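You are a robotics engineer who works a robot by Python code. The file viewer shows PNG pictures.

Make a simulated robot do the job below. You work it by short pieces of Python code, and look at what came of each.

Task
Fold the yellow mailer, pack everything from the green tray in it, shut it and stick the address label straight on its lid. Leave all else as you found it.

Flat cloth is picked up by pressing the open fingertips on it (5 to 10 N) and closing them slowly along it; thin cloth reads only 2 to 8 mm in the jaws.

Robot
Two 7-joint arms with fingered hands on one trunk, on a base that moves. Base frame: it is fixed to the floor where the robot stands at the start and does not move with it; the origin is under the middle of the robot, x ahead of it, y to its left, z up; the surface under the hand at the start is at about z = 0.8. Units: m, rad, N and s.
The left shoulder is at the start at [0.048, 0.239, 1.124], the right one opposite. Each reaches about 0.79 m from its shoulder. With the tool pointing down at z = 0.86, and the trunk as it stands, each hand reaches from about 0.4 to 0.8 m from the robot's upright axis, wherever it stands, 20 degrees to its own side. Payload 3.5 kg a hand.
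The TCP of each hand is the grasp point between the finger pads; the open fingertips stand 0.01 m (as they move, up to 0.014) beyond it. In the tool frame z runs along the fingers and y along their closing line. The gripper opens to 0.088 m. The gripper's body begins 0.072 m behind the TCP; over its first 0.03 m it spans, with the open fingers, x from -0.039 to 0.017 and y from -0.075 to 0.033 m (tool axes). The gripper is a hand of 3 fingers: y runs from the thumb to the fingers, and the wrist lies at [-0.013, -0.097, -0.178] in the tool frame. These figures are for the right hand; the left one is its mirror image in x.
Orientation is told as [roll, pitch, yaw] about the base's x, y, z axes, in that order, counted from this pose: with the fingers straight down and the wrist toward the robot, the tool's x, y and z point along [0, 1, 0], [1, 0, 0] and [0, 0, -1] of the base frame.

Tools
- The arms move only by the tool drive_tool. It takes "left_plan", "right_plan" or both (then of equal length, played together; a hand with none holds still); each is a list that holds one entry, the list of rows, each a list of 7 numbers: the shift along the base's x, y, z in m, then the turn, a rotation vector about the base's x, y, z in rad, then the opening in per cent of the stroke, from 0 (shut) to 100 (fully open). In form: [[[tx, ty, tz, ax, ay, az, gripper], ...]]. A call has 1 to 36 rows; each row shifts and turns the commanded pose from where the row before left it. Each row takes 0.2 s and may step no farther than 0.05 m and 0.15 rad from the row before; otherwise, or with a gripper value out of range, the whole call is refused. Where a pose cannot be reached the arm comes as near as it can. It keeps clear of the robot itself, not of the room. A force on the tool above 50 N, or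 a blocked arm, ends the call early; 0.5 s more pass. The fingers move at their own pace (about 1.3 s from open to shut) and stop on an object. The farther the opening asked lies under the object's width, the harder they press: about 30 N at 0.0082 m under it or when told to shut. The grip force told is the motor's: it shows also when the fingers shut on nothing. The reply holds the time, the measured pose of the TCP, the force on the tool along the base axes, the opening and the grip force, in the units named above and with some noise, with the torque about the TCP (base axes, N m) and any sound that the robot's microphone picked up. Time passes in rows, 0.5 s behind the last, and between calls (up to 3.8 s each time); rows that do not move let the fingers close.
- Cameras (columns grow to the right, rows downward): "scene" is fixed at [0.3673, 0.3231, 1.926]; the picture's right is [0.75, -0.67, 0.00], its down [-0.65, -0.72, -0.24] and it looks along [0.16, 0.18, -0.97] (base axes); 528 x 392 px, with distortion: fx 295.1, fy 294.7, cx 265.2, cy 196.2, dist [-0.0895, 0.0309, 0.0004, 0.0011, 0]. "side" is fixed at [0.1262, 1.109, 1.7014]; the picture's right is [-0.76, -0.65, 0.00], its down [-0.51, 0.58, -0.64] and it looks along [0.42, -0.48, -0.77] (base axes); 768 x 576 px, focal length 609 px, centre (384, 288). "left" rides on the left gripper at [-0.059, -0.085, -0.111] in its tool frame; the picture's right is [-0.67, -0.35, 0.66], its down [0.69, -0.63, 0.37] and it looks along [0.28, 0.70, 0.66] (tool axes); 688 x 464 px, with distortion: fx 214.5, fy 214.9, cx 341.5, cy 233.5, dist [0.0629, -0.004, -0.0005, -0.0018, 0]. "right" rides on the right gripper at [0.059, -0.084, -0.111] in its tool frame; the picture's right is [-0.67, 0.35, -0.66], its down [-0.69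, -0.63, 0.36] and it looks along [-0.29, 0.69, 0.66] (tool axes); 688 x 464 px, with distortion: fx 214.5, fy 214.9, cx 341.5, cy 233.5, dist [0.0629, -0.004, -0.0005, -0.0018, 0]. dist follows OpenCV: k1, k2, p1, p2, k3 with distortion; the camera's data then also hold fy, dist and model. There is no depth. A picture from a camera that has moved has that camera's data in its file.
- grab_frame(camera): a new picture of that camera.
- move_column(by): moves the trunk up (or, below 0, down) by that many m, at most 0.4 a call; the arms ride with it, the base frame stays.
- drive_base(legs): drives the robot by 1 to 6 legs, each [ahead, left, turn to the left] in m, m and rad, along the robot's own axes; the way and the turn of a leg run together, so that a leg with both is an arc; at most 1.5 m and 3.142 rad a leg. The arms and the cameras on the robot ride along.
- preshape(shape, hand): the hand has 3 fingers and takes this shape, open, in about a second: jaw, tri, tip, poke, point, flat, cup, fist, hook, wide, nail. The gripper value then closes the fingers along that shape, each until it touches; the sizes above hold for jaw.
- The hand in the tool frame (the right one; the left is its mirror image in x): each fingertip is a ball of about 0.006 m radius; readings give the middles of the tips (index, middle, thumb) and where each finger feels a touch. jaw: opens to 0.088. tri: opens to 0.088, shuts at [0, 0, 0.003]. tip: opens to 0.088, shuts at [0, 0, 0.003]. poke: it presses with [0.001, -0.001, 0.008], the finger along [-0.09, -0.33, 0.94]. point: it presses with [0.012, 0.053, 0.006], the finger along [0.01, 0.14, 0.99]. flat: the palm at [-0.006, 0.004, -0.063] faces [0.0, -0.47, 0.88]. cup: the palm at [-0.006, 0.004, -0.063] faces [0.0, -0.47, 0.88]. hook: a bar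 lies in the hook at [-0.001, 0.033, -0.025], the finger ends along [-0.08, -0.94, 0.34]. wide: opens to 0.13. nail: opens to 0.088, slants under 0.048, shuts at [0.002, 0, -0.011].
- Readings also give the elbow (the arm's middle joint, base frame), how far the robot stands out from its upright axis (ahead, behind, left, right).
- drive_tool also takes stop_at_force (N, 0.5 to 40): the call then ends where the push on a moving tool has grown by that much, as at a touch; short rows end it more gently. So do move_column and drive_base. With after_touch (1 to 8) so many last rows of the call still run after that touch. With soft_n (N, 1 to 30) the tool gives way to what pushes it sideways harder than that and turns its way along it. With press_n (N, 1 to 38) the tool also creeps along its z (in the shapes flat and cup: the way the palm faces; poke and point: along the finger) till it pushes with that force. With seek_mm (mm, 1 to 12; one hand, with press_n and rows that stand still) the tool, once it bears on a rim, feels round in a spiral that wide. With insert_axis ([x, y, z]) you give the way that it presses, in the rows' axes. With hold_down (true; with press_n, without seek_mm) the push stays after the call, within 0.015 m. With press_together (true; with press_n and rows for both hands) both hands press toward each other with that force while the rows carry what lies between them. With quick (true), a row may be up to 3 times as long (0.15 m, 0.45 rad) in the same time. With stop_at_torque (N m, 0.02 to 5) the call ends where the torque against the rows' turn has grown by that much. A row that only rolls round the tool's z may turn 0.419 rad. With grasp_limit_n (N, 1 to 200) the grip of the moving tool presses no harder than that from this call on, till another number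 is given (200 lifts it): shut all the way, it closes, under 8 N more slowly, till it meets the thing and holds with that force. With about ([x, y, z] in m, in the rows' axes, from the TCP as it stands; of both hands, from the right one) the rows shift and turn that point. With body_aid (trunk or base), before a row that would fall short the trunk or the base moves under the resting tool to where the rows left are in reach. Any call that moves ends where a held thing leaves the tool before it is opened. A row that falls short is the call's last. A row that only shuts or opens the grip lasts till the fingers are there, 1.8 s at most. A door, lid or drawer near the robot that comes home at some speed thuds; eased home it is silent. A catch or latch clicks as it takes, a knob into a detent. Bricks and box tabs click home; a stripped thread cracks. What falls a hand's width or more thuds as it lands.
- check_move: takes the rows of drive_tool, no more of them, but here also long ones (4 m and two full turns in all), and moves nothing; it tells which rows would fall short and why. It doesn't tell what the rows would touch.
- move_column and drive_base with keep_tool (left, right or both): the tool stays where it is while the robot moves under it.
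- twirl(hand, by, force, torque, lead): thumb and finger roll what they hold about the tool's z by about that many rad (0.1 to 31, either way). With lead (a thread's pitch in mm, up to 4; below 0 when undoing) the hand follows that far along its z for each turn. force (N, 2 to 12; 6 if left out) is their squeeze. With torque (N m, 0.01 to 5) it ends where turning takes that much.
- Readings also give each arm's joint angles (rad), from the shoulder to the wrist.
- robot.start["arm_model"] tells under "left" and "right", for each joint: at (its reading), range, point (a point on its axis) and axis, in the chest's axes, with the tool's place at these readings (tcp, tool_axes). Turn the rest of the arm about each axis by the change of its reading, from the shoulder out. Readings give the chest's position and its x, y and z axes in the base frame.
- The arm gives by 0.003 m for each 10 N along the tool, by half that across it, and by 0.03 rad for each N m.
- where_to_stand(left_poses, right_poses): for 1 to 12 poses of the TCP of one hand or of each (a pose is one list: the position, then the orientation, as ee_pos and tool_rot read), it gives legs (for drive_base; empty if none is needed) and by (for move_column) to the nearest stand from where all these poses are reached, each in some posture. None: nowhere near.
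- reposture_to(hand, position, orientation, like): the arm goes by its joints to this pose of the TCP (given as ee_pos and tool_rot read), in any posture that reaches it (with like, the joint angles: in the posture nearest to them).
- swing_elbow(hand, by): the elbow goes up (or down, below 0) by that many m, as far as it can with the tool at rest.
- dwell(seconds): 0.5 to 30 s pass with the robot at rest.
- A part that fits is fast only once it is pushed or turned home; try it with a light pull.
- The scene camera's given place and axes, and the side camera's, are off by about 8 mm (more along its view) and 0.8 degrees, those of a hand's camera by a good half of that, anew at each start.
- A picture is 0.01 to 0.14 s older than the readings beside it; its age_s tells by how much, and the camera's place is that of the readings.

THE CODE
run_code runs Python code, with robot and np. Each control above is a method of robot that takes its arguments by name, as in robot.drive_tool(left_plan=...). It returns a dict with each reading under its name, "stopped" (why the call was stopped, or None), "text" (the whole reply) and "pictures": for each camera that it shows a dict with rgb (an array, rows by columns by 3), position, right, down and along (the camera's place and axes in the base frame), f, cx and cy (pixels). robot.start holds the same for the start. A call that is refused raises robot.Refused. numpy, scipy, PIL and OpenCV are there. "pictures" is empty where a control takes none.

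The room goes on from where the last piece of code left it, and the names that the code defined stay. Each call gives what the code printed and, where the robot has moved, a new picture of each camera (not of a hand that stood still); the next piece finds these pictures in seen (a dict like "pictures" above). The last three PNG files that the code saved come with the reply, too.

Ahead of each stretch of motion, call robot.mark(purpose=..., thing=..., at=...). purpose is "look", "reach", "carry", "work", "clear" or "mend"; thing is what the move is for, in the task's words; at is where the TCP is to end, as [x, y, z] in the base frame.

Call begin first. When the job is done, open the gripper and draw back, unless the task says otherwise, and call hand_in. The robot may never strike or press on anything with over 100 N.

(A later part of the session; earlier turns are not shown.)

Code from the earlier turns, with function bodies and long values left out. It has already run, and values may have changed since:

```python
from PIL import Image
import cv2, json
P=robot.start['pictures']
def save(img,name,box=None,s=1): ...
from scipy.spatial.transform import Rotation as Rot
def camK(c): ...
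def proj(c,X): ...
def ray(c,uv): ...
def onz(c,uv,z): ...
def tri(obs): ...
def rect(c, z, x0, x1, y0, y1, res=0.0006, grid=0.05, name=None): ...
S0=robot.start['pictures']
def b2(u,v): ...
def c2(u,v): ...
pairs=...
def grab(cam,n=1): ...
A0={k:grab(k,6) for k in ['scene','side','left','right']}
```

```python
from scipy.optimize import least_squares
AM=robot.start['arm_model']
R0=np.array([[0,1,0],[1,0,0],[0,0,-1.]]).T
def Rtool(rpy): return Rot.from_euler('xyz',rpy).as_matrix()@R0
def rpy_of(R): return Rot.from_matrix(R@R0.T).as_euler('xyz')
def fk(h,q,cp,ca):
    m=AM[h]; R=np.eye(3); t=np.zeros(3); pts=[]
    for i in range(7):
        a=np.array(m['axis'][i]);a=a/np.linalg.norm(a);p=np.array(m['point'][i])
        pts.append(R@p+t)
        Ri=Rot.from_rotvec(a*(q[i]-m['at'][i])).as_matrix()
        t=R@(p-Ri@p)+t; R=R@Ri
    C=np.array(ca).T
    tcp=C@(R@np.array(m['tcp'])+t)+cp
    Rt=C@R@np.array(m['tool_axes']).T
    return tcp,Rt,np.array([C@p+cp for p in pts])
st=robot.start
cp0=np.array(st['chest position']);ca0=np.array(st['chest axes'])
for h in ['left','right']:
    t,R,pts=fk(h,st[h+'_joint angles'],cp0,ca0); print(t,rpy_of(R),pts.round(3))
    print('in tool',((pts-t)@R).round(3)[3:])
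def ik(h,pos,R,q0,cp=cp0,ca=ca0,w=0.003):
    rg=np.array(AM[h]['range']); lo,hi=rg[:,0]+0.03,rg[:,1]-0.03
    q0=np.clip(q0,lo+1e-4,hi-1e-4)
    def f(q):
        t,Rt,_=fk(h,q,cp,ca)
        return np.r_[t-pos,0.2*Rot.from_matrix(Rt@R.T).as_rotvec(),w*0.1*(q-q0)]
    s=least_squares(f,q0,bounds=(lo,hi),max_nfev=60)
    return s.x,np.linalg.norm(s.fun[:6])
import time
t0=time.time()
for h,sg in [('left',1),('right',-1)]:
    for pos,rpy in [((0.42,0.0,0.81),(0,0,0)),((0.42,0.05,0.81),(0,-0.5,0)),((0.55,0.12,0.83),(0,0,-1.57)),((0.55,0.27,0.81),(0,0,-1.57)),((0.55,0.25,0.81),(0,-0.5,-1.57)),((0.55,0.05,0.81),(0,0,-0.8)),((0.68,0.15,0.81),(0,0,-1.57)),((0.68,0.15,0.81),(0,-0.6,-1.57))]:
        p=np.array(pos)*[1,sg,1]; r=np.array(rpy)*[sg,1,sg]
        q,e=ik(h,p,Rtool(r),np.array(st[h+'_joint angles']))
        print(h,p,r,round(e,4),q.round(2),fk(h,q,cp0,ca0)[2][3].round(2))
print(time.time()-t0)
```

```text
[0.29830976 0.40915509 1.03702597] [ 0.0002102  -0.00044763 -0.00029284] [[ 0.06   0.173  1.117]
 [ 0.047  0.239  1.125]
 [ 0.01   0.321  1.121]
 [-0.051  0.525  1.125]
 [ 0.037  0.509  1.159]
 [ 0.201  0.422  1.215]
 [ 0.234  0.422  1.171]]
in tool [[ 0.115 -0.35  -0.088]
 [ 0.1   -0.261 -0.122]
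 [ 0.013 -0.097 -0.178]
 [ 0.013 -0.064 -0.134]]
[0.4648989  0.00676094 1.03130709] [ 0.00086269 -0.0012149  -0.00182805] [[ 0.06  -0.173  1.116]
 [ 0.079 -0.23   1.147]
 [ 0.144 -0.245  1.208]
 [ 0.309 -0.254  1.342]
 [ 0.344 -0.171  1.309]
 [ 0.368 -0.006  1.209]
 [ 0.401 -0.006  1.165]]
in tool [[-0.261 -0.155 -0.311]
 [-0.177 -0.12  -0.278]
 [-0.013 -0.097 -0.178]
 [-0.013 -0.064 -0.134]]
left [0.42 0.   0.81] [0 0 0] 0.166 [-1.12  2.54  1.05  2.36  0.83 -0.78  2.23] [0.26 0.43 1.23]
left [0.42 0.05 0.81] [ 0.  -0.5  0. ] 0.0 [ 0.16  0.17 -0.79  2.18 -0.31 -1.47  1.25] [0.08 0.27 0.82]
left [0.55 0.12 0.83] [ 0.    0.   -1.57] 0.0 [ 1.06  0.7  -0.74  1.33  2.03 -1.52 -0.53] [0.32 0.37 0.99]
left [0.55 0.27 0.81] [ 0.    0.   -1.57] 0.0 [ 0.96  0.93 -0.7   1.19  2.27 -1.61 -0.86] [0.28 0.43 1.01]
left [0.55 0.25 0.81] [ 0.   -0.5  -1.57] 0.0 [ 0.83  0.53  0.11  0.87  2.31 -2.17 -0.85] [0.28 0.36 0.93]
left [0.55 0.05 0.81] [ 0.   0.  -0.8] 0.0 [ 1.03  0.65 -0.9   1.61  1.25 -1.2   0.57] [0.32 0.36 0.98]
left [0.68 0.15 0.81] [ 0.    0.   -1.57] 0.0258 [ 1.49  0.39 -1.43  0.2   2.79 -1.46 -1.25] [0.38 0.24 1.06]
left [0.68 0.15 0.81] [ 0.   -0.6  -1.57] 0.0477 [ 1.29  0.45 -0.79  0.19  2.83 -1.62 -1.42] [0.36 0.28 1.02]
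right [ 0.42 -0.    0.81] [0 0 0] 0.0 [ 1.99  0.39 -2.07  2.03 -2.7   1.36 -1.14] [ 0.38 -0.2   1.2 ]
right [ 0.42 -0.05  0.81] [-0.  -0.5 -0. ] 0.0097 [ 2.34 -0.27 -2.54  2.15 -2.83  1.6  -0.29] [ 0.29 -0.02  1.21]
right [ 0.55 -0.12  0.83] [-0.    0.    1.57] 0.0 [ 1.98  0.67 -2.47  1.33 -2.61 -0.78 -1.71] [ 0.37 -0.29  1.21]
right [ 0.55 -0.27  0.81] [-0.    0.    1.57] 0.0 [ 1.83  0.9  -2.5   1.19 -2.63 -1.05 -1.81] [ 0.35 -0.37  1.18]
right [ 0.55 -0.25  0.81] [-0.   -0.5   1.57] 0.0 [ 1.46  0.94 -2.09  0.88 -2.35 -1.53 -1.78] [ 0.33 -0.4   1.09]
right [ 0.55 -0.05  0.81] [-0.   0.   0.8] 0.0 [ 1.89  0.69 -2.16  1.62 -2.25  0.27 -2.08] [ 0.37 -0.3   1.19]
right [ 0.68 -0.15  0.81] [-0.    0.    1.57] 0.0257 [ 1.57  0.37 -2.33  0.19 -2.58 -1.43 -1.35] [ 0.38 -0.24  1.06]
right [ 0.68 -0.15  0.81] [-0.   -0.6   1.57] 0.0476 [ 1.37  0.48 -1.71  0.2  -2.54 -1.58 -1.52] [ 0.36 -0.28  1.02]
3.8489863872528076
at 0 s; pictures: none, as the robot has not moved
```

```python
LOG=[]
def show(r,hs=('left','right')):
    global last
    last=r; LOG.append({k:v for k,v in r.items() if k!='pictures'})
    print('t',r.get('time_s'),'stopped',r.get('stopped'))
    t=r['text'].split('\n')
    for l in t:
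        if not any(l.startswith(p) for p in ('left_','right_','time_s','chest','trunk travel','stands out')): print('  |',l)
    for h in hs:
        print(h,'pos',r[h+'_ee_pos'],'rot',r[h+'_tool_rot'],'F',r[h+'_contact_force'],'w',r[h+'_gripper_width'],'g',r[h+'_finger_force'])
robot.mark(purpose='reach',thing='yellow mailer',at=[0.443,0.544,1.028])
r=robot.drive_base(legs=[[0.0,0.496,0.082]])
show(r); print(r['text'])
A1={k:grab(k,4) for k in ['scene','side','left','right']}
```

```text
t 3.0 stopped None
  | robot x, y, heading: [-0.0155, 0.495, 0.085]
left pos [0.2478, 0.9228, 1.0354] rot [0.001, 0.0, 0.08] F [0.8, 0.9, 0.1] w 0.0877 g 0.1
right pos [0.4456, 0.5352, 1.0294] rot [0.0, 0.005, 0.078] F [0.4, 0.0, -0.5] w 0.0874 g 0.0
time_s: 3.0
left_ee_pos: [0.2478, 0.9228, 1.0354]
left_tool_rot: [0.001, 0.0, 0.08]
left_contact_force: [0.8, 0.9, 0.1]
left_wrist_torque: [-0.02, -0.03, 0.03]
left_gripper_width: 0.0877
left_finger_force: 0.1
left_shape: jaw
left_fingertips: [[-0.0048, 0.0495, 0.0021], [0.0097, 0.05, 0.0041], [0.0003, -0.0501, 0.0005]]
left_joint angles: [-0.813, 1.3, 1.342, 2.442, 2.018, -1.531, 0.935]
left_elbow: [-0.1118, 1.012, 1.1253]
right_ee_pos: [0.4456, 0.5352, 1.0294]
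right_tool_rot: [0.0, 0.005, 0.078]
right_contact_force: [0.4, 0.0, -0.5]
right_wrist_torque: [0.01, 0.01, 0.01]
right_gripper_width: 0.0874
right_finger_force: 0.0
right_shape: jaw
right_fingertips: [[0.0055, 0.0483, 0.0027], [-0.0087, 0.0494, 0.003], [0.0001, -0.0505, 0.0014]]
right_joint angles: [2.438, 0.7, -1.901, 1.981, -2.032, 1.253, -1.669]
right_elbow: [0.3119, 0.2636, 1.3409]
trunk travel left (down, up): [-0.2, 0.255]
robot x, y, heading: [-0.0155, 0.495, 0.085]
stands out: [0.532, 0.23, 0.592, 0.324]
chest position: [0.004, 0.4942, 1.1214]
chest axes: [[0.9816, 0.0799, -0.1733], [-0.0811, 0.9967, 0.0001], [0.1728, 0.014, 0.9849]]
at 3 s; pictures: scene, right, left, side
```

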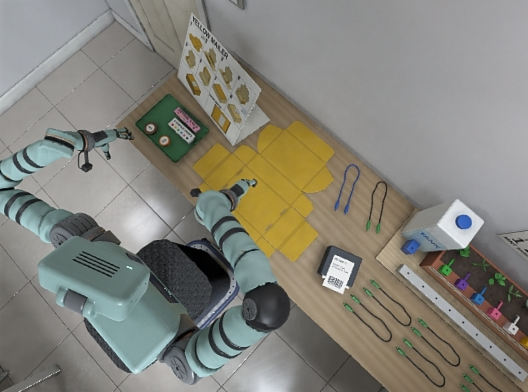

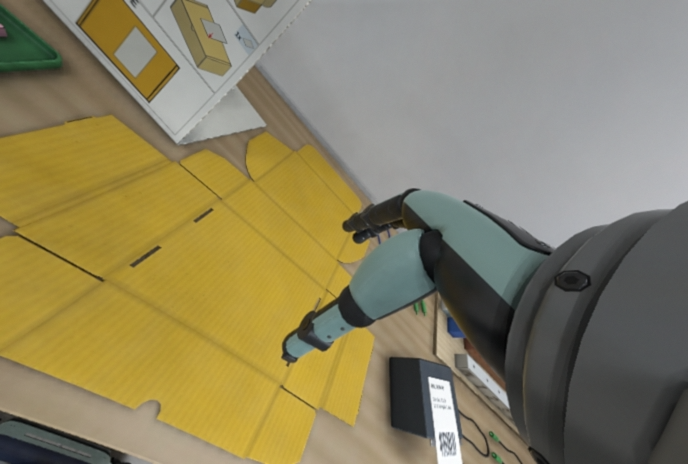

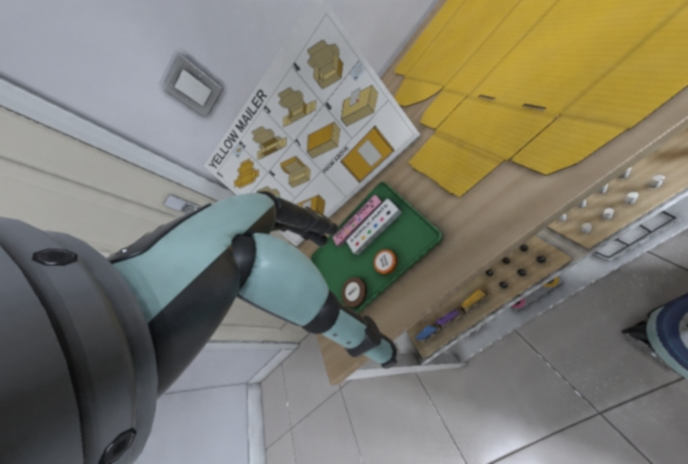

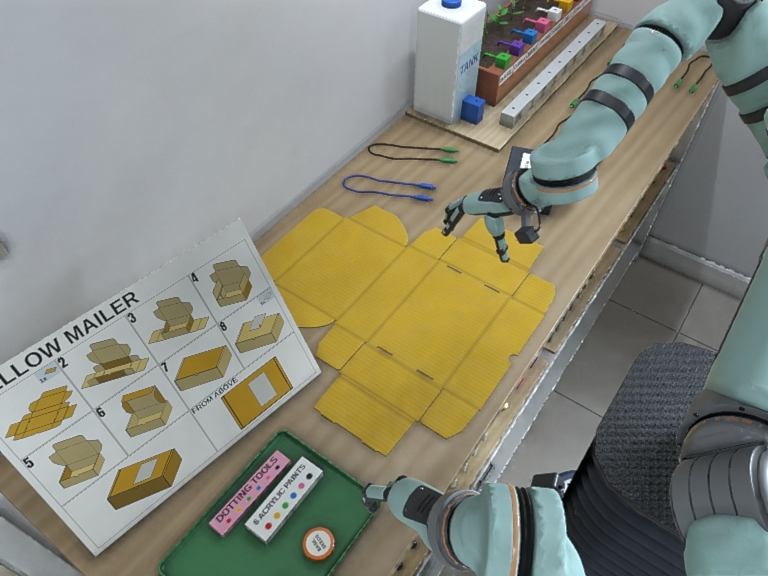

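```python
rect(A1['right'],0.802,0.28,0.92,0.2,0.9,0.0006,name='a.png');rect(A1['left'],0.802,0.28,0.92,0.4,1.2,0.0006,name='b.png');
rect(A0['side'],0.802,0.28,0.92,0.2,0.9,0.0006,grid=0,name='c.png');
```

```text
at 3 s; pictures: a.png, b.png, c.png
```

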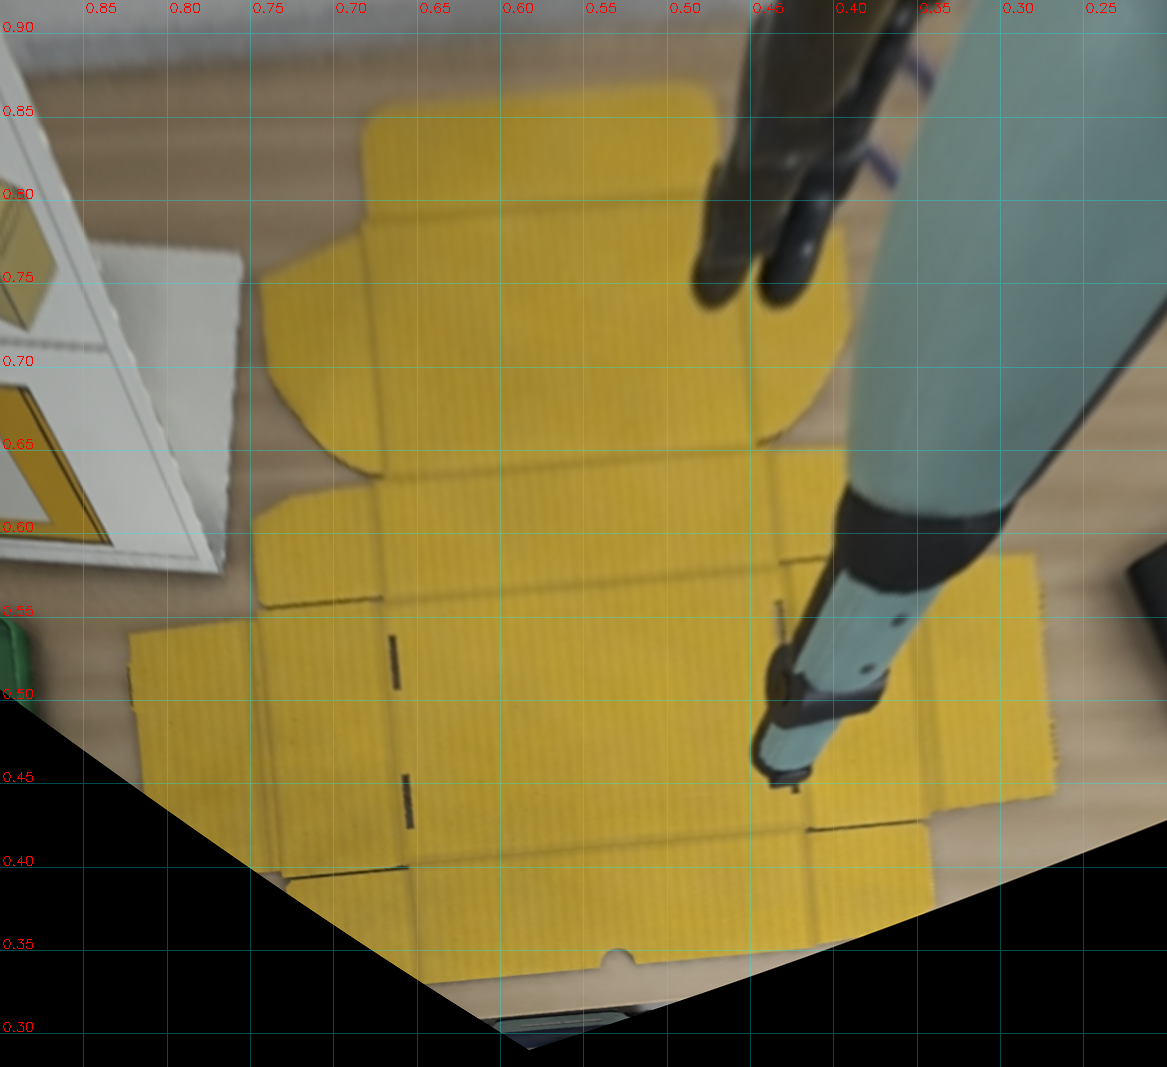

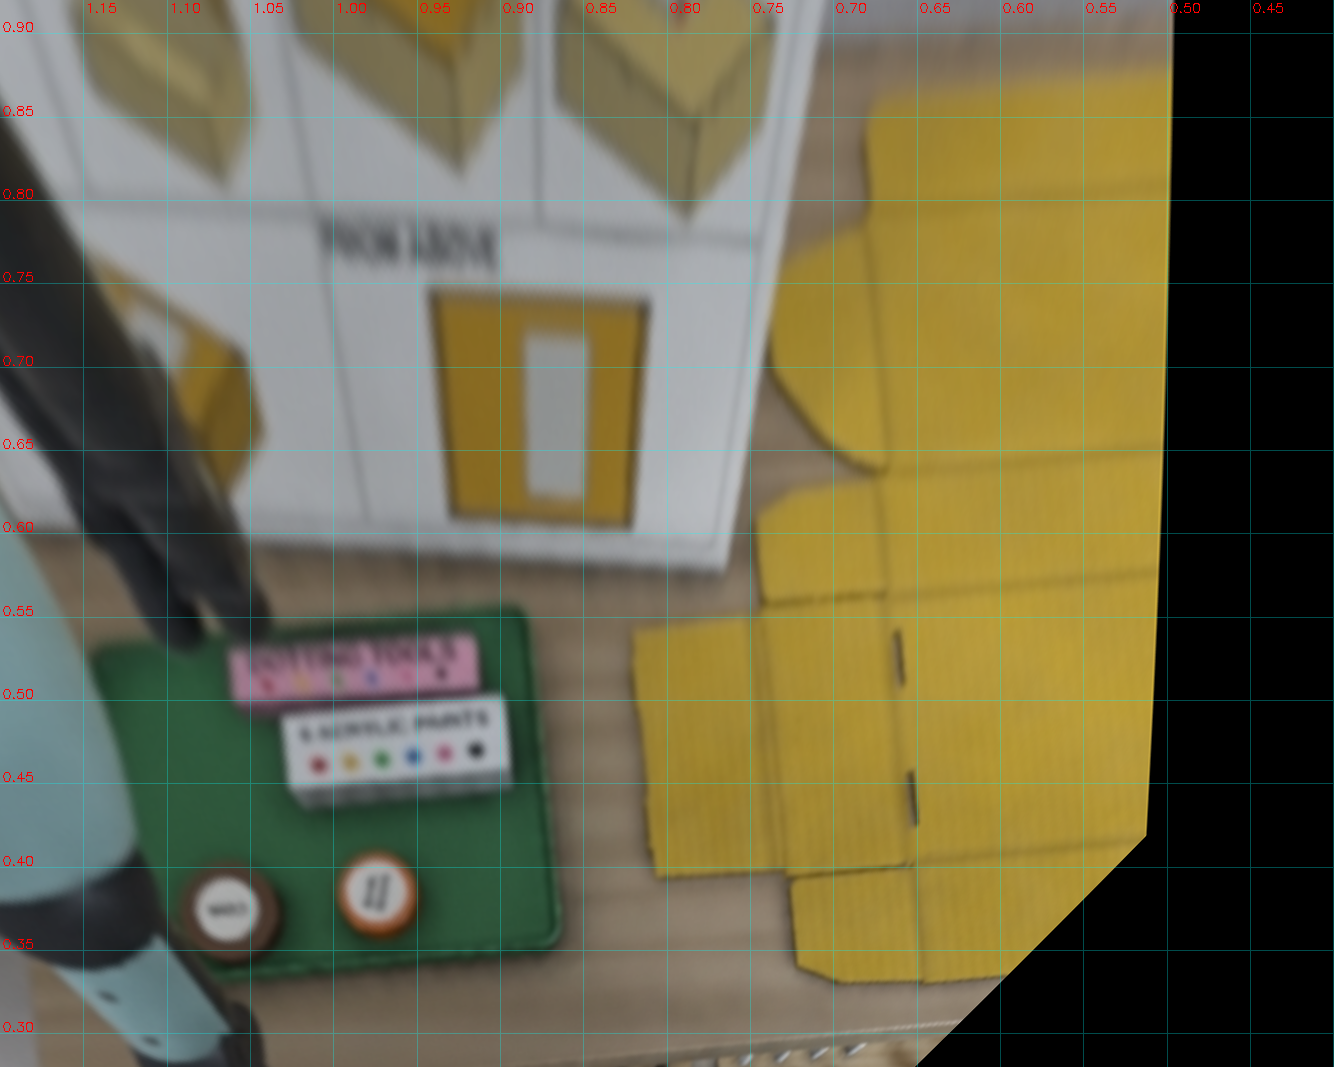

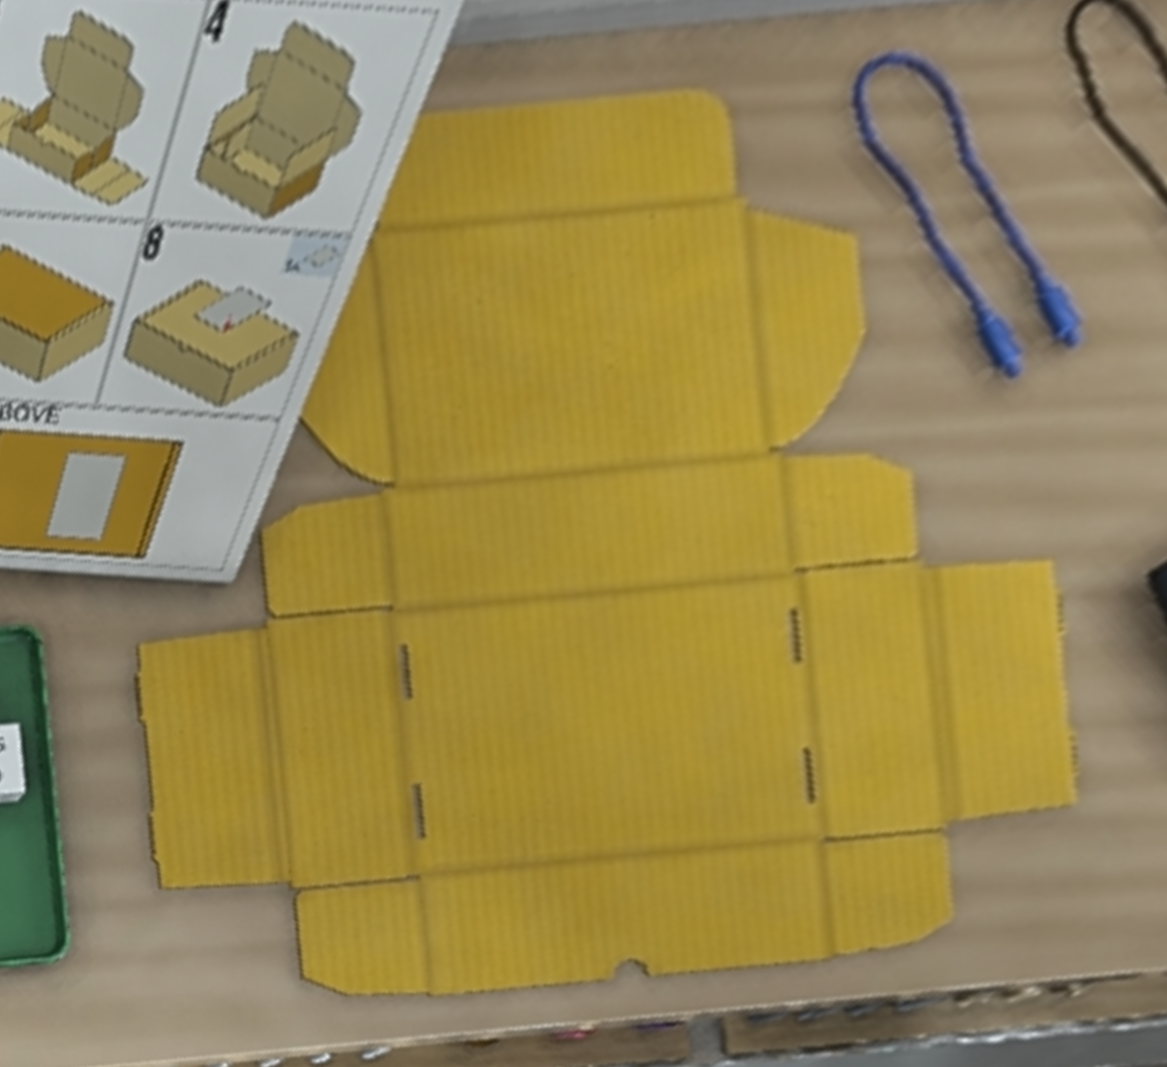

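```python
feat_px=[(406,671),(419,811),(796,635),(810,775),(391,607),(417,877),(797,569),(826,840),(139,645),(161,887),(1052,561),(1076,802),(270,616),(917,557),(296,890),(946,830),(630,965),(392,484),(775,450),(856,235),(745,203),(722,100),(305,980),(948,920),(265,525),(905,468),(1010,360),(1068,330)]
FE=np.array([[0.92-r*0.0006,0.9-c*0.0006,0.802] for c,r in feat_px])[:26]
CORR={k:np.zeros(6) for k in ['scene','side','left','right']}
def fix(c,name,x=None):
    x=CORR[name] if x is None else x
    R=np.array([c['right'],c['down'],c['along']],float)
    U,_,Vt=np.linalg.svd(R);R=U@Vt
    R2=Rot.from_rotvec(x[3:]).as_matrix()@R
    o=dict(c);o['right'],o['down'],o['along']=R2;o['position']=np.array(c['position'])+x[:3]@R
    return o
def patch(c,X,half,res=0.0005):
    n=int(round(half/res)); g=np.arange(-n,n+1)*res
    XX,YY=np.meshgrid(X[0]-g,X[1]-g,indexing='ij')
    uv=proj(c,np.c_[XX.ravel(),YY.ravel(),np.full(XX.size,X[2])]).astype(np.float32)
    H,W=c['rgb'].shape[:2]
    ok=((uv[:,0]>1)&(uv[:,0]<W-2)&(uv[:,1]>1)&(uv[:,1]<H-2)).reshape(XX.shape)
    im=cv2.remap(c['rgb'].astype(np.float32),uv[:,0].reshape(XX.shape),uv[:,1].reshape(XX.shape),cv2.INTER_CUBIC)
    return im,ok
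def match(ref,Xr,c,X,search,half=0.02,res=0.0005):
    T,_=patch(ref,Xr,half); I,ok=patch(c,X,half+search)
    T=cv2.GaussianBlur(T,(0,0),2); I=cv2.GaussianBlur(I,(0,0),2)
    m=cv2.matchTemplate(I,T,cv2.TM_CCOEFF_NORMED)
    i,j=np.unravel_index(m.argmax(),m.shape); n=(m.shape[0]-1)//2
    if i in(0,2*n) or j in (0,2*n): return None
    if ok[i:i+T.shape[0],j:j+T.shape[1]].mean()<0.98: return None
    di=0.5*(m[i-1,j]-m[i+1,j])/(m[i-1,j]-2*m[i,j]+m[i+1,j]); dj=0.5*(m[i,j-1]-m[i,j+1])/(m[i,j-1]-2*m[i,j]+m[i,j+1])
    Y=X-np.array([(i+di-n)*res,(j+dj-n)*res,0])
    return proj(c,Y)[0],m[i,j],Y-X
VIEWS=[('scene',A0['scene']),('side',A0['side']),('left',A0['left']),('right',A0['right']),('left',A1['left']),('right',A1['right'])]
ref=A0['side']; PTS=FE.copy()
def collect(search,thr=0.8,init=None):
    obs=[]
    for vi,(n,c) in enumerate(VIEWS):
        cc=fix(c,n); k=0
        for fi in range(len(FE)):
            if n=='side': obs.append((vi,fi,proj(ref,FE[fi])[0])); continue
            rr=fix(ref,'side'); Xr=onz(rr,proj(ref,FE[fi]),PTS[fi,2])[0]
            m=match(rr,Xr,cc,PTS[fi]+(init[n] if init else 0),search)
            if m and m[1]>thr: obs.append((vi,fi,m[0]));k+=1
        print(n,k,end='; ')
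    return obs
EXTRA=[]  # (name, cam, X, uv, sigma)
ZPRI=(0.802,0.01)
def ba(obs):
    global PTS
    names=['scene','side','left','right']; nv=len(VIEWS)
    def unpack(x): return {n:x[6*i:6*i+6] for i,n in enumerate(names)},x[24],x[25:25+2*len(FE)].reshape(-1,2),x[25+2*len(FE):].reshape(nv,6)
    byv={vi:([o[1] for o in obs if o[0]==vi],np.array([o[2] for o in obs if o[0]==vi])) for vi in range(nv)}
    def f(x,ret=False):
        C,z,xy,D=unpack(x); X=np.c_[xy,np.full(len(xy),z)]; r=[];rr={}
        for vi,(n,c) in enumerate(VIEWS):
            idx,uv=byv[vi]
            if len(idx):
                e=(proj(fix(c,n,C[n]+D[vi]),X[idx])-uv); rr[vi]=e; r.append(e.ravel()/0.4)
            r.append(D[vi]/(np.r_[[0.0005]*3,[0.002]*3] if n in('left','right') else 1e-5))
        for n,c,Xe,uv,sg in EXTRA: r.append((proj(fix(c,n,C[n]),Xe)[0]-uv)/sg)
        for n in names:
            s=np.r_[0.006,0.006,0.012,[0.01]*3]*(1 if n in('scene','side') else 0.55); r.append(C[n]/s)
        r.append([(z-ZPRI[0])/ZPRI[1]])
        return rr if ret else np.concatenate(r)
    x0=np.r_[np.concatenate([CORR[n] for n in names]),PTS[0,2],PTS[:,:2].ravel(),np.zeros(6*nv)]
    s=least_squares(f,x0,loss='soft_l1',x_scale=0.001,max_nfev=40)
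    C,z,xy,D=unpack(s.x); CORR.update({n:C[n].copy() for n in names}); PTS=np.c_[xy,np.full(len(xy),z)]
    print('\nz',z); 
    for n in names: print(n,CORR[n].round(4))
    print({vi:np.median(np.linalg.norm(e,axis=1)).round(2) for vi,e in f(s.x,True).items()})
    return s
obs=collect(0.012,0.8,{'scene':np.array([0.022,0.016,0]),'left':np.array([0.006,0.007,0]),'right':np.array([0.004,0.005,0])})
s=ba(obs)
obs=collect(0.005,0.85); s=ba(obs)
print(PTS.round(4))
def marks(c,Xs,name,box=None,s=3):
    im=Image.fromarray(c['rgb']); box=box or (0,0,im.width,im.height); im=np.array(im.crop(box).resize((int((box[2]-box[0])*s),int((box[3]-box[1])*s)),Image.LANCZOS))
    for uv in proj(c,Xs):
        p=((uv+0.5-np.array(box[:2]))*s-0.5).round().astype(int); cv2.drawMarker(im,(int(p[0]),int(p[1])),(255,0,0),cv2.MARKER_CROSS,9,1)
    Image.fromarray(im).save(name)
def tips(r,h): return np.array(r[h+'_fingertips'])@Rtool(r[h+'_tool_rot']).T+np.array(r[h+'_ee_pos'])
marks(fix(A1['right'],'right'),tips(last,'right'),'a.png',(260,180,440,390),5)
marks(fix(A1['left'],'left'),tips(last,'left'),'b.png',(250,180,430,390),5)
marks(fix(A1['side'],'side'),tips(last,'right'),'c.png',(420,170,560,290),7)
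```

```text
scene 25; side 0; left 17; right 4; left 11; right 14; 
z 0.8014542459104997
scene [-0.0021  0.0025  0.0002  0.0113  0.0033  0.0083]
side [-0.0014  0.001   0.0023 -0.0005  0.0061  0.0002]
left [-0.0002  0.0005  0.0025  0.     -0.0032 -0.0014]
right [ 0.0018  0.0001 -0.0002  0.0014  0.0008  0.0045]
{0: np.float64(0.12), 1: np.float64(0.13), 2: np.float64(0.14), 3: np.float64(0.17), 4: np.float64(0.11), 5: np.float64(0.11)}
scene 24; side 0; left 16; right 3; left 11; right 14; 
z 0.8015480656470826
scene [-0.0021  0.0023  0.0002  0.0114  0.0032  0.0086]
side [-0.0013  0.0012  0.0025 -0.0007  0.0062  0.0003]
left [-0.0003  0.0003  0.0025  0.0001 -0.0033 -0.0015]
right [ 0.0016  0.0002 -0.0002  0.0009 -0.0002  0.0049]
{0: np.float64(0.12), 1: np.float64(0.12), 2: np.float64(0.15), 3: np.float64(0.08), 4: np.float64(0.1), 5: np.float64(0.1)}
[[0.5234 0.6617 0.8015]
 [0.4394 0.6538 0.8015]
 [0.5456 0.4285 0.8015]
 [0.4619 0.4204 0.8015]
 [0.5617 0.6705 0.8015]
 [0.3999 0.6546 0.8015]
 [0.5853 0.4279 0.8015]
 [0.4228 0.4106 0.8015]
 [0.5387 0.8212 0.8015]
 [0.3931 0.8076 0.8015]
 [0.5898 0.2752 0.8015]
 [0.4461 0.2618 0.8015]
 [0.5562 0.7426 0.8015]
 [0.5927 0.3563 0.8015]
 [0.3919 0.7272 0.8015]
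 [0.4291 0.3388 0.8015]
 [0.348  0.5271 0.8015]
 [0.6355 0.6699 0.8015]
 [0.657  0.4409 0.8015]
 [0.7857 0.3928 0.8015]
 [0.805  0.459  0.8015]
 [0.867  0.4738 0.8015]
 [0.3383 0.7216 0.8015]
 [0.3758 0.3376 0.8015]
 [0.6103 0.7492 0.8015]
 [0.6461 0.3636 0.8015]]
at 3 s; pictures: a.png, b.png, c.png
```

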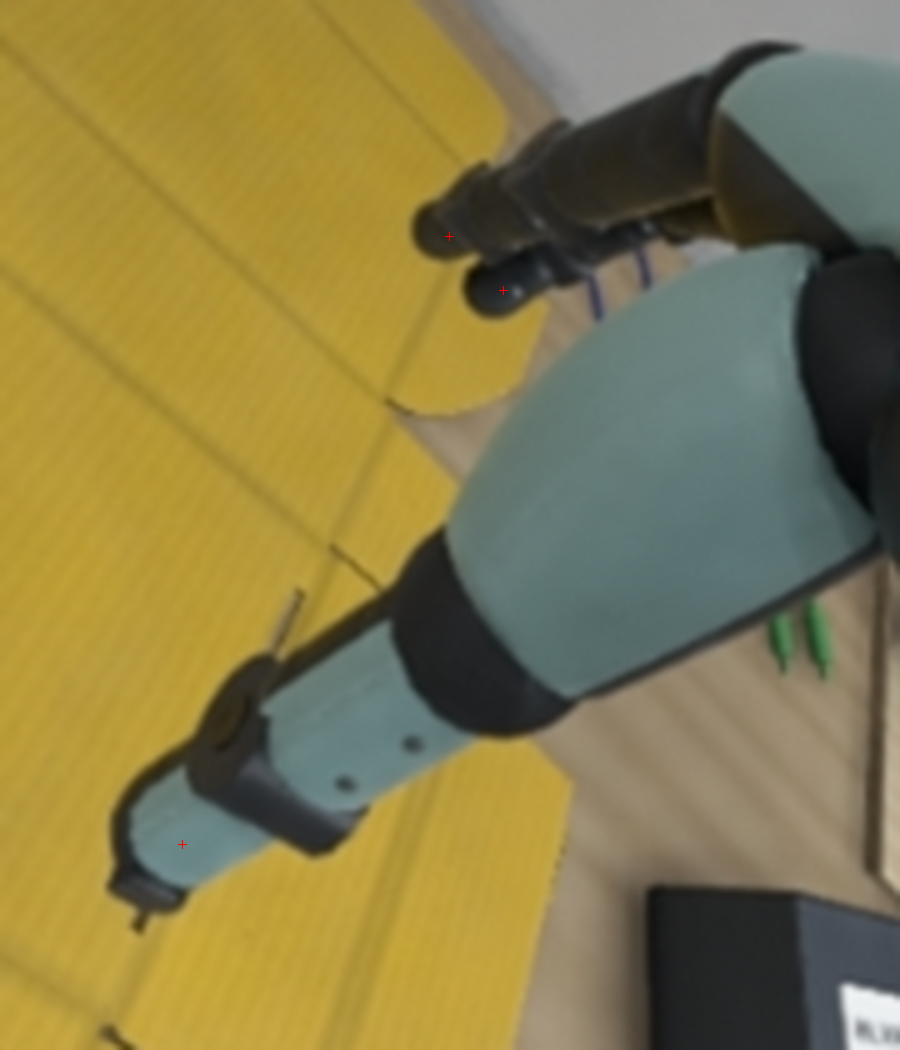

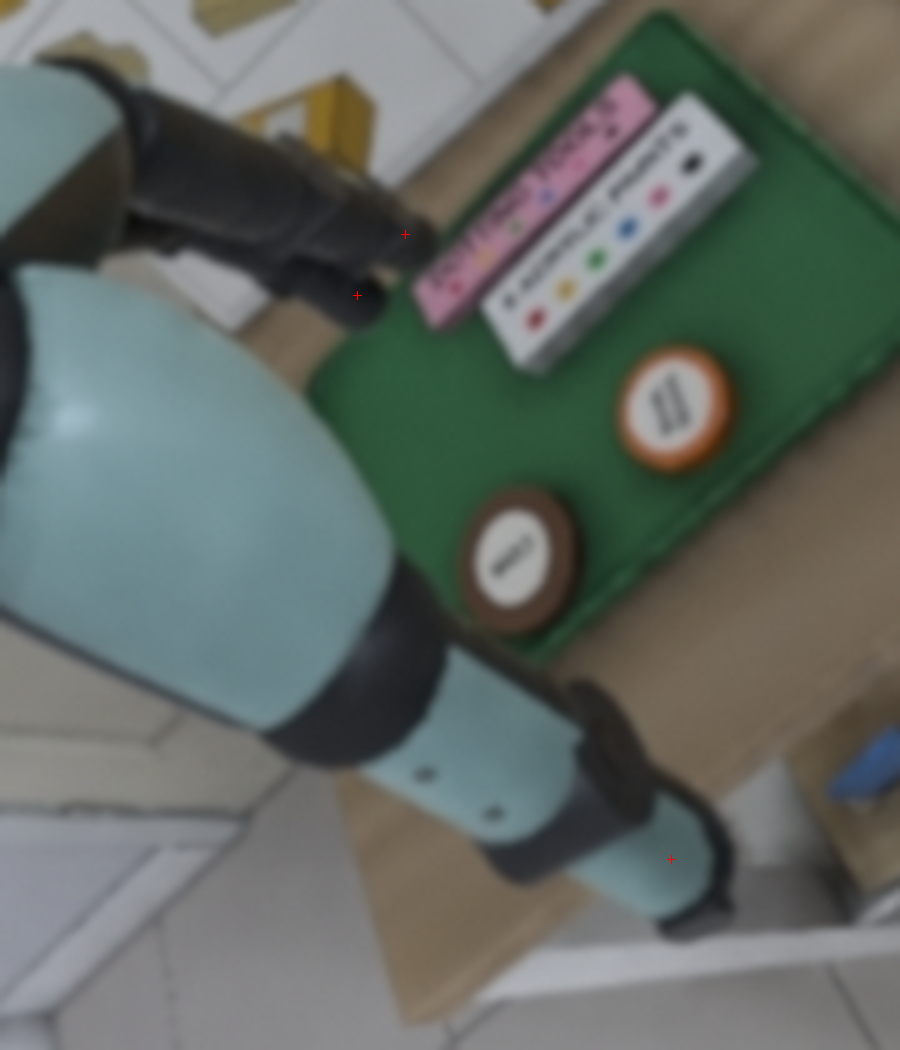

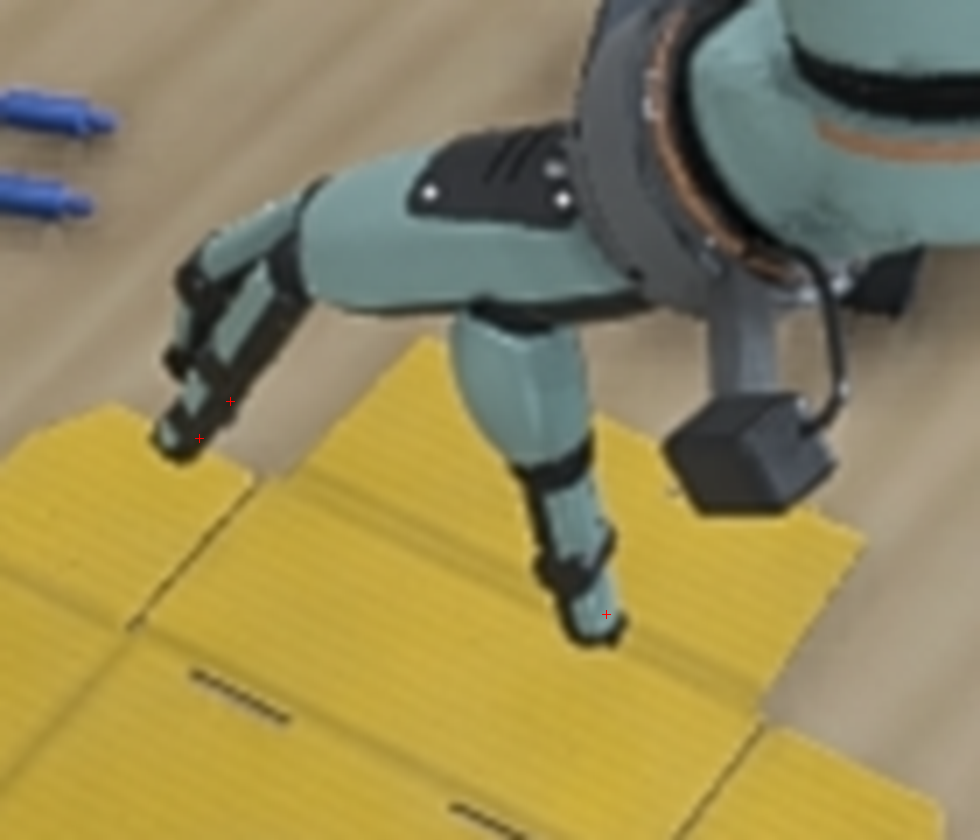

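```python
def zz(u,v,box,s): return np.array([box[0]+(u+0.5)/s-0.5,box[1]+(v+0.5)/s-0.5])
tr=tips(last,'right');tl=tips(last,'left')
EXTRA[:]=[('right',A1['right'],tr[0],zz(441,229,(260,180),5),1.5),('right',A1['right'],tr[1],zz(494,288,(260,180),5),1.5),
 ('left',A1['left'],tl[0],zz(408,240,(250,180),5),1.5),('left',A1['left'],tl[1],zz(358,300,(250,180),5),1.5),
 ('side',A1['side'],tr[0],zz(181,439,(420,170),7),1.2),('side',A1['side'],tr[2],zz(595,620,(420,170),7),1.2)]
s=ba(obs)
ZT=0.80
BOX={}
def setbox():
    c=PTS[:4].mean(0); d=(PTS[0]+PTS[1]-PTS[2]-PTS[3]); th=np.arctan2(-d[0],d[1])
    BOX.update(c=np.array([c[0],c[1],ZT]),th=th); print(BOX)
setbox()
def Rz(a): return Rot.from_euler('z',a).as_matrix()
def W(p): return np.array(p,float)@Rz(BOX['th']).T+BOX['c']
def B(p): return (np.array(p,float)-BOX['c'])@Rz(BOX['th'])
def rectb(c,z,u0,u1,v0,v1,res=0.0005,grid=0.02,name=None):
    us=np.arange(u1,u0,-res); vs=np.arange(v1,v0,-res)
    XX,YY=np.meshgrid(us,vs,indexing='ij')
    uv=proj(c,W(np.c_[XX.ravel(),YY.ravel(),np.full(XX.size,z)])).astype(np.float32)
    im=cv2.remap(np.ascontiguousarray(c['rgb']),uv[:,0].reshape(XX.shape),uv[:,1].reshape(XX.shape),cv2.INTER_CUBIC)
    if grid:
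        o=im.copy()
        for x in np.arange(np.ceil(u0/grid)*grid,u1,grid):
            r=int(round((u1-x)/res)); cv2.line(o,(0,r),(im.shape[1],r),(0,255,255),1)
            for k in (im,o): cv2.putText(k,'%d'%round(x*1000),(2,r-2),0,0.4,(255,0,0),1)
        for y in np.arange(np.ceil(v0/grid)*grid,v1,grid):
            q=int(round((v1-y)/res)); cv2.line(o,(q,0),(q,im.shape[0]),(0,255,255),1)
            for k in (im,o): cv2.putText(k,'%d'%round(y*1000),(q+2,12),0,0.4,(255,0,0),1)
        im=cv2.addWeighted(im,0.78,o,0.22,0)
    if name: Image.fromarray(im).save(name)
    return im
print((B(PTS)*1000).round(1))
rectb(fix(A0['side'],'side'),PTS[0,2]-ZT,-0.2,0.44,-0.32,0.32,name='a.png')
rectb(fix(A1['right'],'right'),PTS[0,2]-ZT,-0.2,0.44,-0.32,0.32,name='b.png')
im=rectb(fix(A1['right'],'right'),PTS[0,2]-ZT,-0.2,0.44,-0.32,0.32,grid=0).astype(float).sum(2)
from scipy.signal import find_peaks
from scipy.ndimage import gaussian_filter1d as g1
def dips(p,start):
    p=g1(p,2); k,_=find_peaks(-p,prominence=4); return [round((start-i*0.0005)*1000,1) for i in k]
for nm,cc in [('right',A1['right']),('side',A0['side'])]:
    im=rectb(fix(cc,nm),PTS[0,2]-ZT,-0.2,0.44,-0.32,0.32,grid=0).astype(float).sum(2)
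    print(nm,'u',dips(im[:,540:700].mean(1),0.44))
    for u in (0.0,-0.115,0.115,0.22):
        r0=int((0.44-u)/0.0005); print(' v at',u,dips(im[r0-30:r0+30].mean(0),0.32))
```

```text
[-8.140e+01  1.218e+02  3.700e+00]
 [ 8.140e+01 -1.214e+02  3.700e+00]
 [-8.180e+01 -1.231e+02  3.700e+00]
 [ 7.250e+01  2.742e+02  3.700e+00]
 [-7.350e+01  2.746e+02  3.700e+00]
 [ 7.140e+01 -2.738e+02  3.700e+00]
 [-7.280e+01 -2.735e+02  3.700e+00]
 [ 8.240e+01  1.943e+02  3.700e+00]
 [ 8.200e+01 -1.934e+02  3.700e+00]
 [-8.240e+01  1.947e+02  3.700e+00]
 [-8.230e+01 -1.952e+02  3.700e+00]
 [-1.451e+02 -1.000e-01  3.700e+00]
 [ 1.544e+02  1.145e+02  3.700e+00]
 [ 1.539e+02 -1.153e+02  3.700e+00]
 [ 2.774e+02 -1.755e+02  3.700e+00]
 [ 3.029e+02 -1.115e+02  3.700e+00]
 [ 3.659e+02 -1.026e+02  3.700e+00]
 [-1.362e+02  1.943e+02  3.700e+00]
 [-1.355e+02 -1.914e+02  3.700e+00]
 [ 1.368e+02  1.958e+02  3.700e+00]
 [ 1.358e+02 -1.913e+02  3.700e+00]]
right u [np.float64(394.5), np.float64(361.5), np.float64(306.0), np.float64(198.5), np.float64(150.5), np.float64(78.0), np.float64(-59.0), np.float64(-80.0), np.float64(-144.0), np.float64(-153.5)]
 v at 0.0 [np.float64(275.5), np.float64(261.5), np.float64(253.0), np.float64(245.5), np.float64(238.0), np.float64(230.0), np.float64(223.0), np.float64(215.0), np.float64(203.0), np.float64(196.0), np.float64(181.0), np.float64(173.5), np.float64(166.0), np.float64(158.5), np.float64(150.5), np.float64(143.0), np.float64(135.0), np.float64(123.0), np.float64(111.0), np.float64(103.0), np.float64(95.5), np.float64(88.0), np.float64(80.0), np.float64(72.5), np.float64(65.0), np.float64(57.0), np.float64(49.5), np.float64(42.0), np.float64(34.5), np.float64(26.5), np.float64(19.0), np.float64(11.0), np.float64(3.5), np.float64(-4.0), np.float64(-12.0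), np.float64(-19.5), np.float64(-27.0), np.float64(-42.5), np.float64(-50.0), np.float64(-57.5), np.float64(-65.5), np.float64(-73.0), np.float64(-81.0), np.float64(-88.5), np.float64(-117.0), np.float64(-164.5), np.float64(-185.5), np.float64(-195.5), np.float64(-202.5), np.float64(-221.0), np.float64(-228.0), np.float64(-276.0)]
 v at -0.115 [np.float64(137.5), np.float64(130.5), np.float64(119.5), np.float64(105.5), np.float64(98.0), np.float64(90.5), np.float64(82.5), np.float64(75.0), np.float64(67.5), np.float64(59.5), np.float64(52.0), np.float64(44.0), np.float64(36.5), np.float64(29.0), np.float64(21.5), np.float64(14.0), np.float64(6.5), np.float64(-1.5), np.float64(-9.0), np.float64(-16.5), np.float64(-24.5), np.float64(-32.5), np.float64(-39.5), np.float64(-47.5), np.float64(-55.0), np.float64(-63.0), np.float64(-70.5), np.float64(-78.0), np.float64(-85.5), np.float64(-93.0), np.float64(-101.0), np.float64(-108.0), np.float64(-120.0), np.float64(-129.5), np.float64(-137.0), np.float64(-144.5), np.float64(-152.0), np.float64(-159.5), np.float64(-167.5), np.float64(-175.0), np.float64(-182.5), np.float64(-196.0)]
 v at 0.115 [np.float64(285.0), np.float64(232.5), np.float64(209.5), np.float64(197.0), np.float64(177.5), np.float64(170.0), np.float64(162.5), np.float64(154.5), np.float64(147.5), np.float64(139.5), np.float64(132.0), np.float64(120.0), np.float64(104.0), np.float64(96.0), np.float64(88.5), np.float64(81.0), np.float64(73.0), np.float64(65.5), np.float64(58.0), np.float64(50.0), np.float64(42.5), np.float64(35.0), np.float64(27.0), np.float64(19.5), np.float64(12.0), np.float64(4.5), np.float64(-11.0), np.float64(-18.5), np.float64(-26.5), np.float64(-34.0), np.float64(-41.5), np.float64(-64.0), np.float64(-72.5), np.float64(-80.0), np.float64(-95.5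), np.float64(-103.0), np.float64(-119.0), np.float64(-132.0), np.float64(-140.0), np.float64(-165.5), np.float64(-262.5)]
 v at 0.22 [np.float64(261.0), np.float64(246.0), np.float64(192.5), np.float64(177.5), np.float64(112.0), np.float64(98.0), np.float64(90.0), np.float64(74.5), np.float64(67.0), np.float64(59.5), np.float64(51.5), np.float64(36.5), np.float64(28.5), np.float64(-2.0), np.float64(-9.5), np.float64(-17.5), np.float64(-32.5), np.float64(-40.0), np.float64(-48.0), np.float64(-63.5), np.float64(-94.0), np.float64(-111.5), np.float64(-131.5), np.float64(-193.5)]
side u [np.float64(411.0), np.float64(376.5), np.float64(364.0), np.float64(306.0), np.float64(199.5), np.float64(151.0), np.float64(78.5), np.float64(-62.0), np.float64(-80.0), np.float64(-145.5), np.float64(-153.0), np.float64(-173.0), np.float64(-183.0)]
 v at 0.0 [np.float64(276.0), np.float64(269.0), np.float64(261.5), np.float64(253.5), np.float64(246.0), np.float64(238.5), np.float64(230.5), np.float64(223.0), np.float64(215.5), np.float64(203.5), np.float64(196.5), np.float64(181.5), np.float64(173.5), np.float64(166.0), np.float64(158.5), np.float64(150.5), np.float64(143.0), np.float64(135.5), np.float64(123.5), np.float64(111.0), np.float64(103.0), np.float64(95.5), np.float64(88.0), np.float64(80.5), np.float64(72.5), np.float64(65.0), np.float64(57.0), np.float64(50.0), np.float64(42.0), np.float64(34.5), np.float64(19.0), np.float64(11.5), np.float64(3.5), np.float64(-4.0), np.float64(-12.0), np.float64(-19.5), np.float64(-27.0), np.float64(-42.5), np.float64(-50.5), np.float64(-65.0), np.float64(-73.0), np.float64(-80.5), np.float64(-88.0), np.float64(-96.0), np.float64(-103.0), np.float64(-111.0), np.float64(-123.0), np.float64(-133.0), np.float64(-140.0), np.float64(-147.5), np.float64(-155.0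), np.float64(-163.5), np.float64(-171.0), np.float64(-178.0), np.float64(-195.5), np.float64(-202.5), np.float64(-213.5), np.float64(-221.0), np.float64(-236.0), np.float64(-244.0), np.float64(-276.5)]
 v at -0.115 [np.float64(196.5), np.float64(190.5), np.float64(184.0), np.float64(176.5), np.float64(168.5), np.float64(161.0), np.float64(153.5), np.float64(146.0), np.float64(138.0), np.float64(130.5), np.float64(120.0), np.float64(105.5), np.float64(98.0), np.float64(90.5), np.float64(82.5), np.float64(75.0), np.float64(67.5), np.float64(59.5), np.float64(52.0), np.float64(44.0), np.float64(36.5), np.float64(29.0), np.float64(22.0), np.float64(14.0), np.float64(6.0), np.float64(-1.0), np.float64(-9.0), np.float64(-17.0), np.float64(-24.5), np.float64(-32.5), np.float64(-39.5), np.float64(-47.5), np.float64(-55.0), np.float64(-63.0), np.float64(-70.5), np.float64(-78.0), np.float64(-86.0), np.float64(-93.0), np.float64(-101.0), np.float64(-120.0), np.float64(-129.5), np.float64(-137.5), np.float64(-144.5), np.float64(-152.0), np.float64(-160.0), np.float64(-167.5), np.float64(-175.5), np.float64(-183.0), np.float64(-197.0)]
 v at 0.115 [np.float64(303.0), np.float64(280.5), np.float64(269.5), np.float64(197.0), np.float64(178.0), np.float64(170.5), np.float64(162.5), np.float64(154.5), np.float64(147.5), np.float64(139.5), np.float64(132.0), np.float64(120.0), np.float64(104.0), np.float64(96.5), np.float64(88.5), np.float64(81.0), np.float64(73.5), np.float64(65.5), np.float64(58.0), np.float64(50.0), np.float64(42.5), np.float64(35.0), np.float64(27.5), np.float64(20.0), np.float64(12.5), np.float64(4.5), np.float64(-11.0), np.float64(-18.5), np.float64(-26.0), np.float64(-34.0), np.float64(-41.5), np.float64(-56.5), np.float64(-64.5), np.float64(-72.5), np.float64(-80.0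), np.float64(-103.0), np.float64(-119.0), np.float64(-132.0), np.float64(-139.5), np.float64(-147.5), np.float64(-155.0), np.float64(-163.0), np.float64(-170.5), np.float64(-197.0)]
 v at 0.22 [np.float64(315.0), np.float64(284.0), np.float64(260.5), np.float64(211.5), np.float64(145.0), np.float64(129.0), np.float64(112.5), np.float64(98.0), np.float64(90.0), np.float64(82.0), np.float64(74.5), np.float64(67.0), np.float64(59.0), np.float64(51.5), np.float64(44.5), np.float64(36.5), np.float64(28.5), np.float64(21.0), np.float64(14.0), np.float64(6.0), np.float64(-2.0), np.float64(-9.5), np.float64(-17.0), np.float64(-32.5), np.float64(-40.0), np.float64(-48.0), np.float64(-55.5), np.float64(-63.0), np.float64(-70.5), np.float64(-78.5), np.float64(-86.0), np.float64(-93.5), np.float64(-101.0), np.float64(-111.0), np.float64(-131.0), np.float64(-146.0), np.float64(-154.0), np.float64(-161.0), np.float64(-177.5), np.float64(-243.5), np.float64(-284.5)]
at 3 s; pictures: a.png, b.png
```

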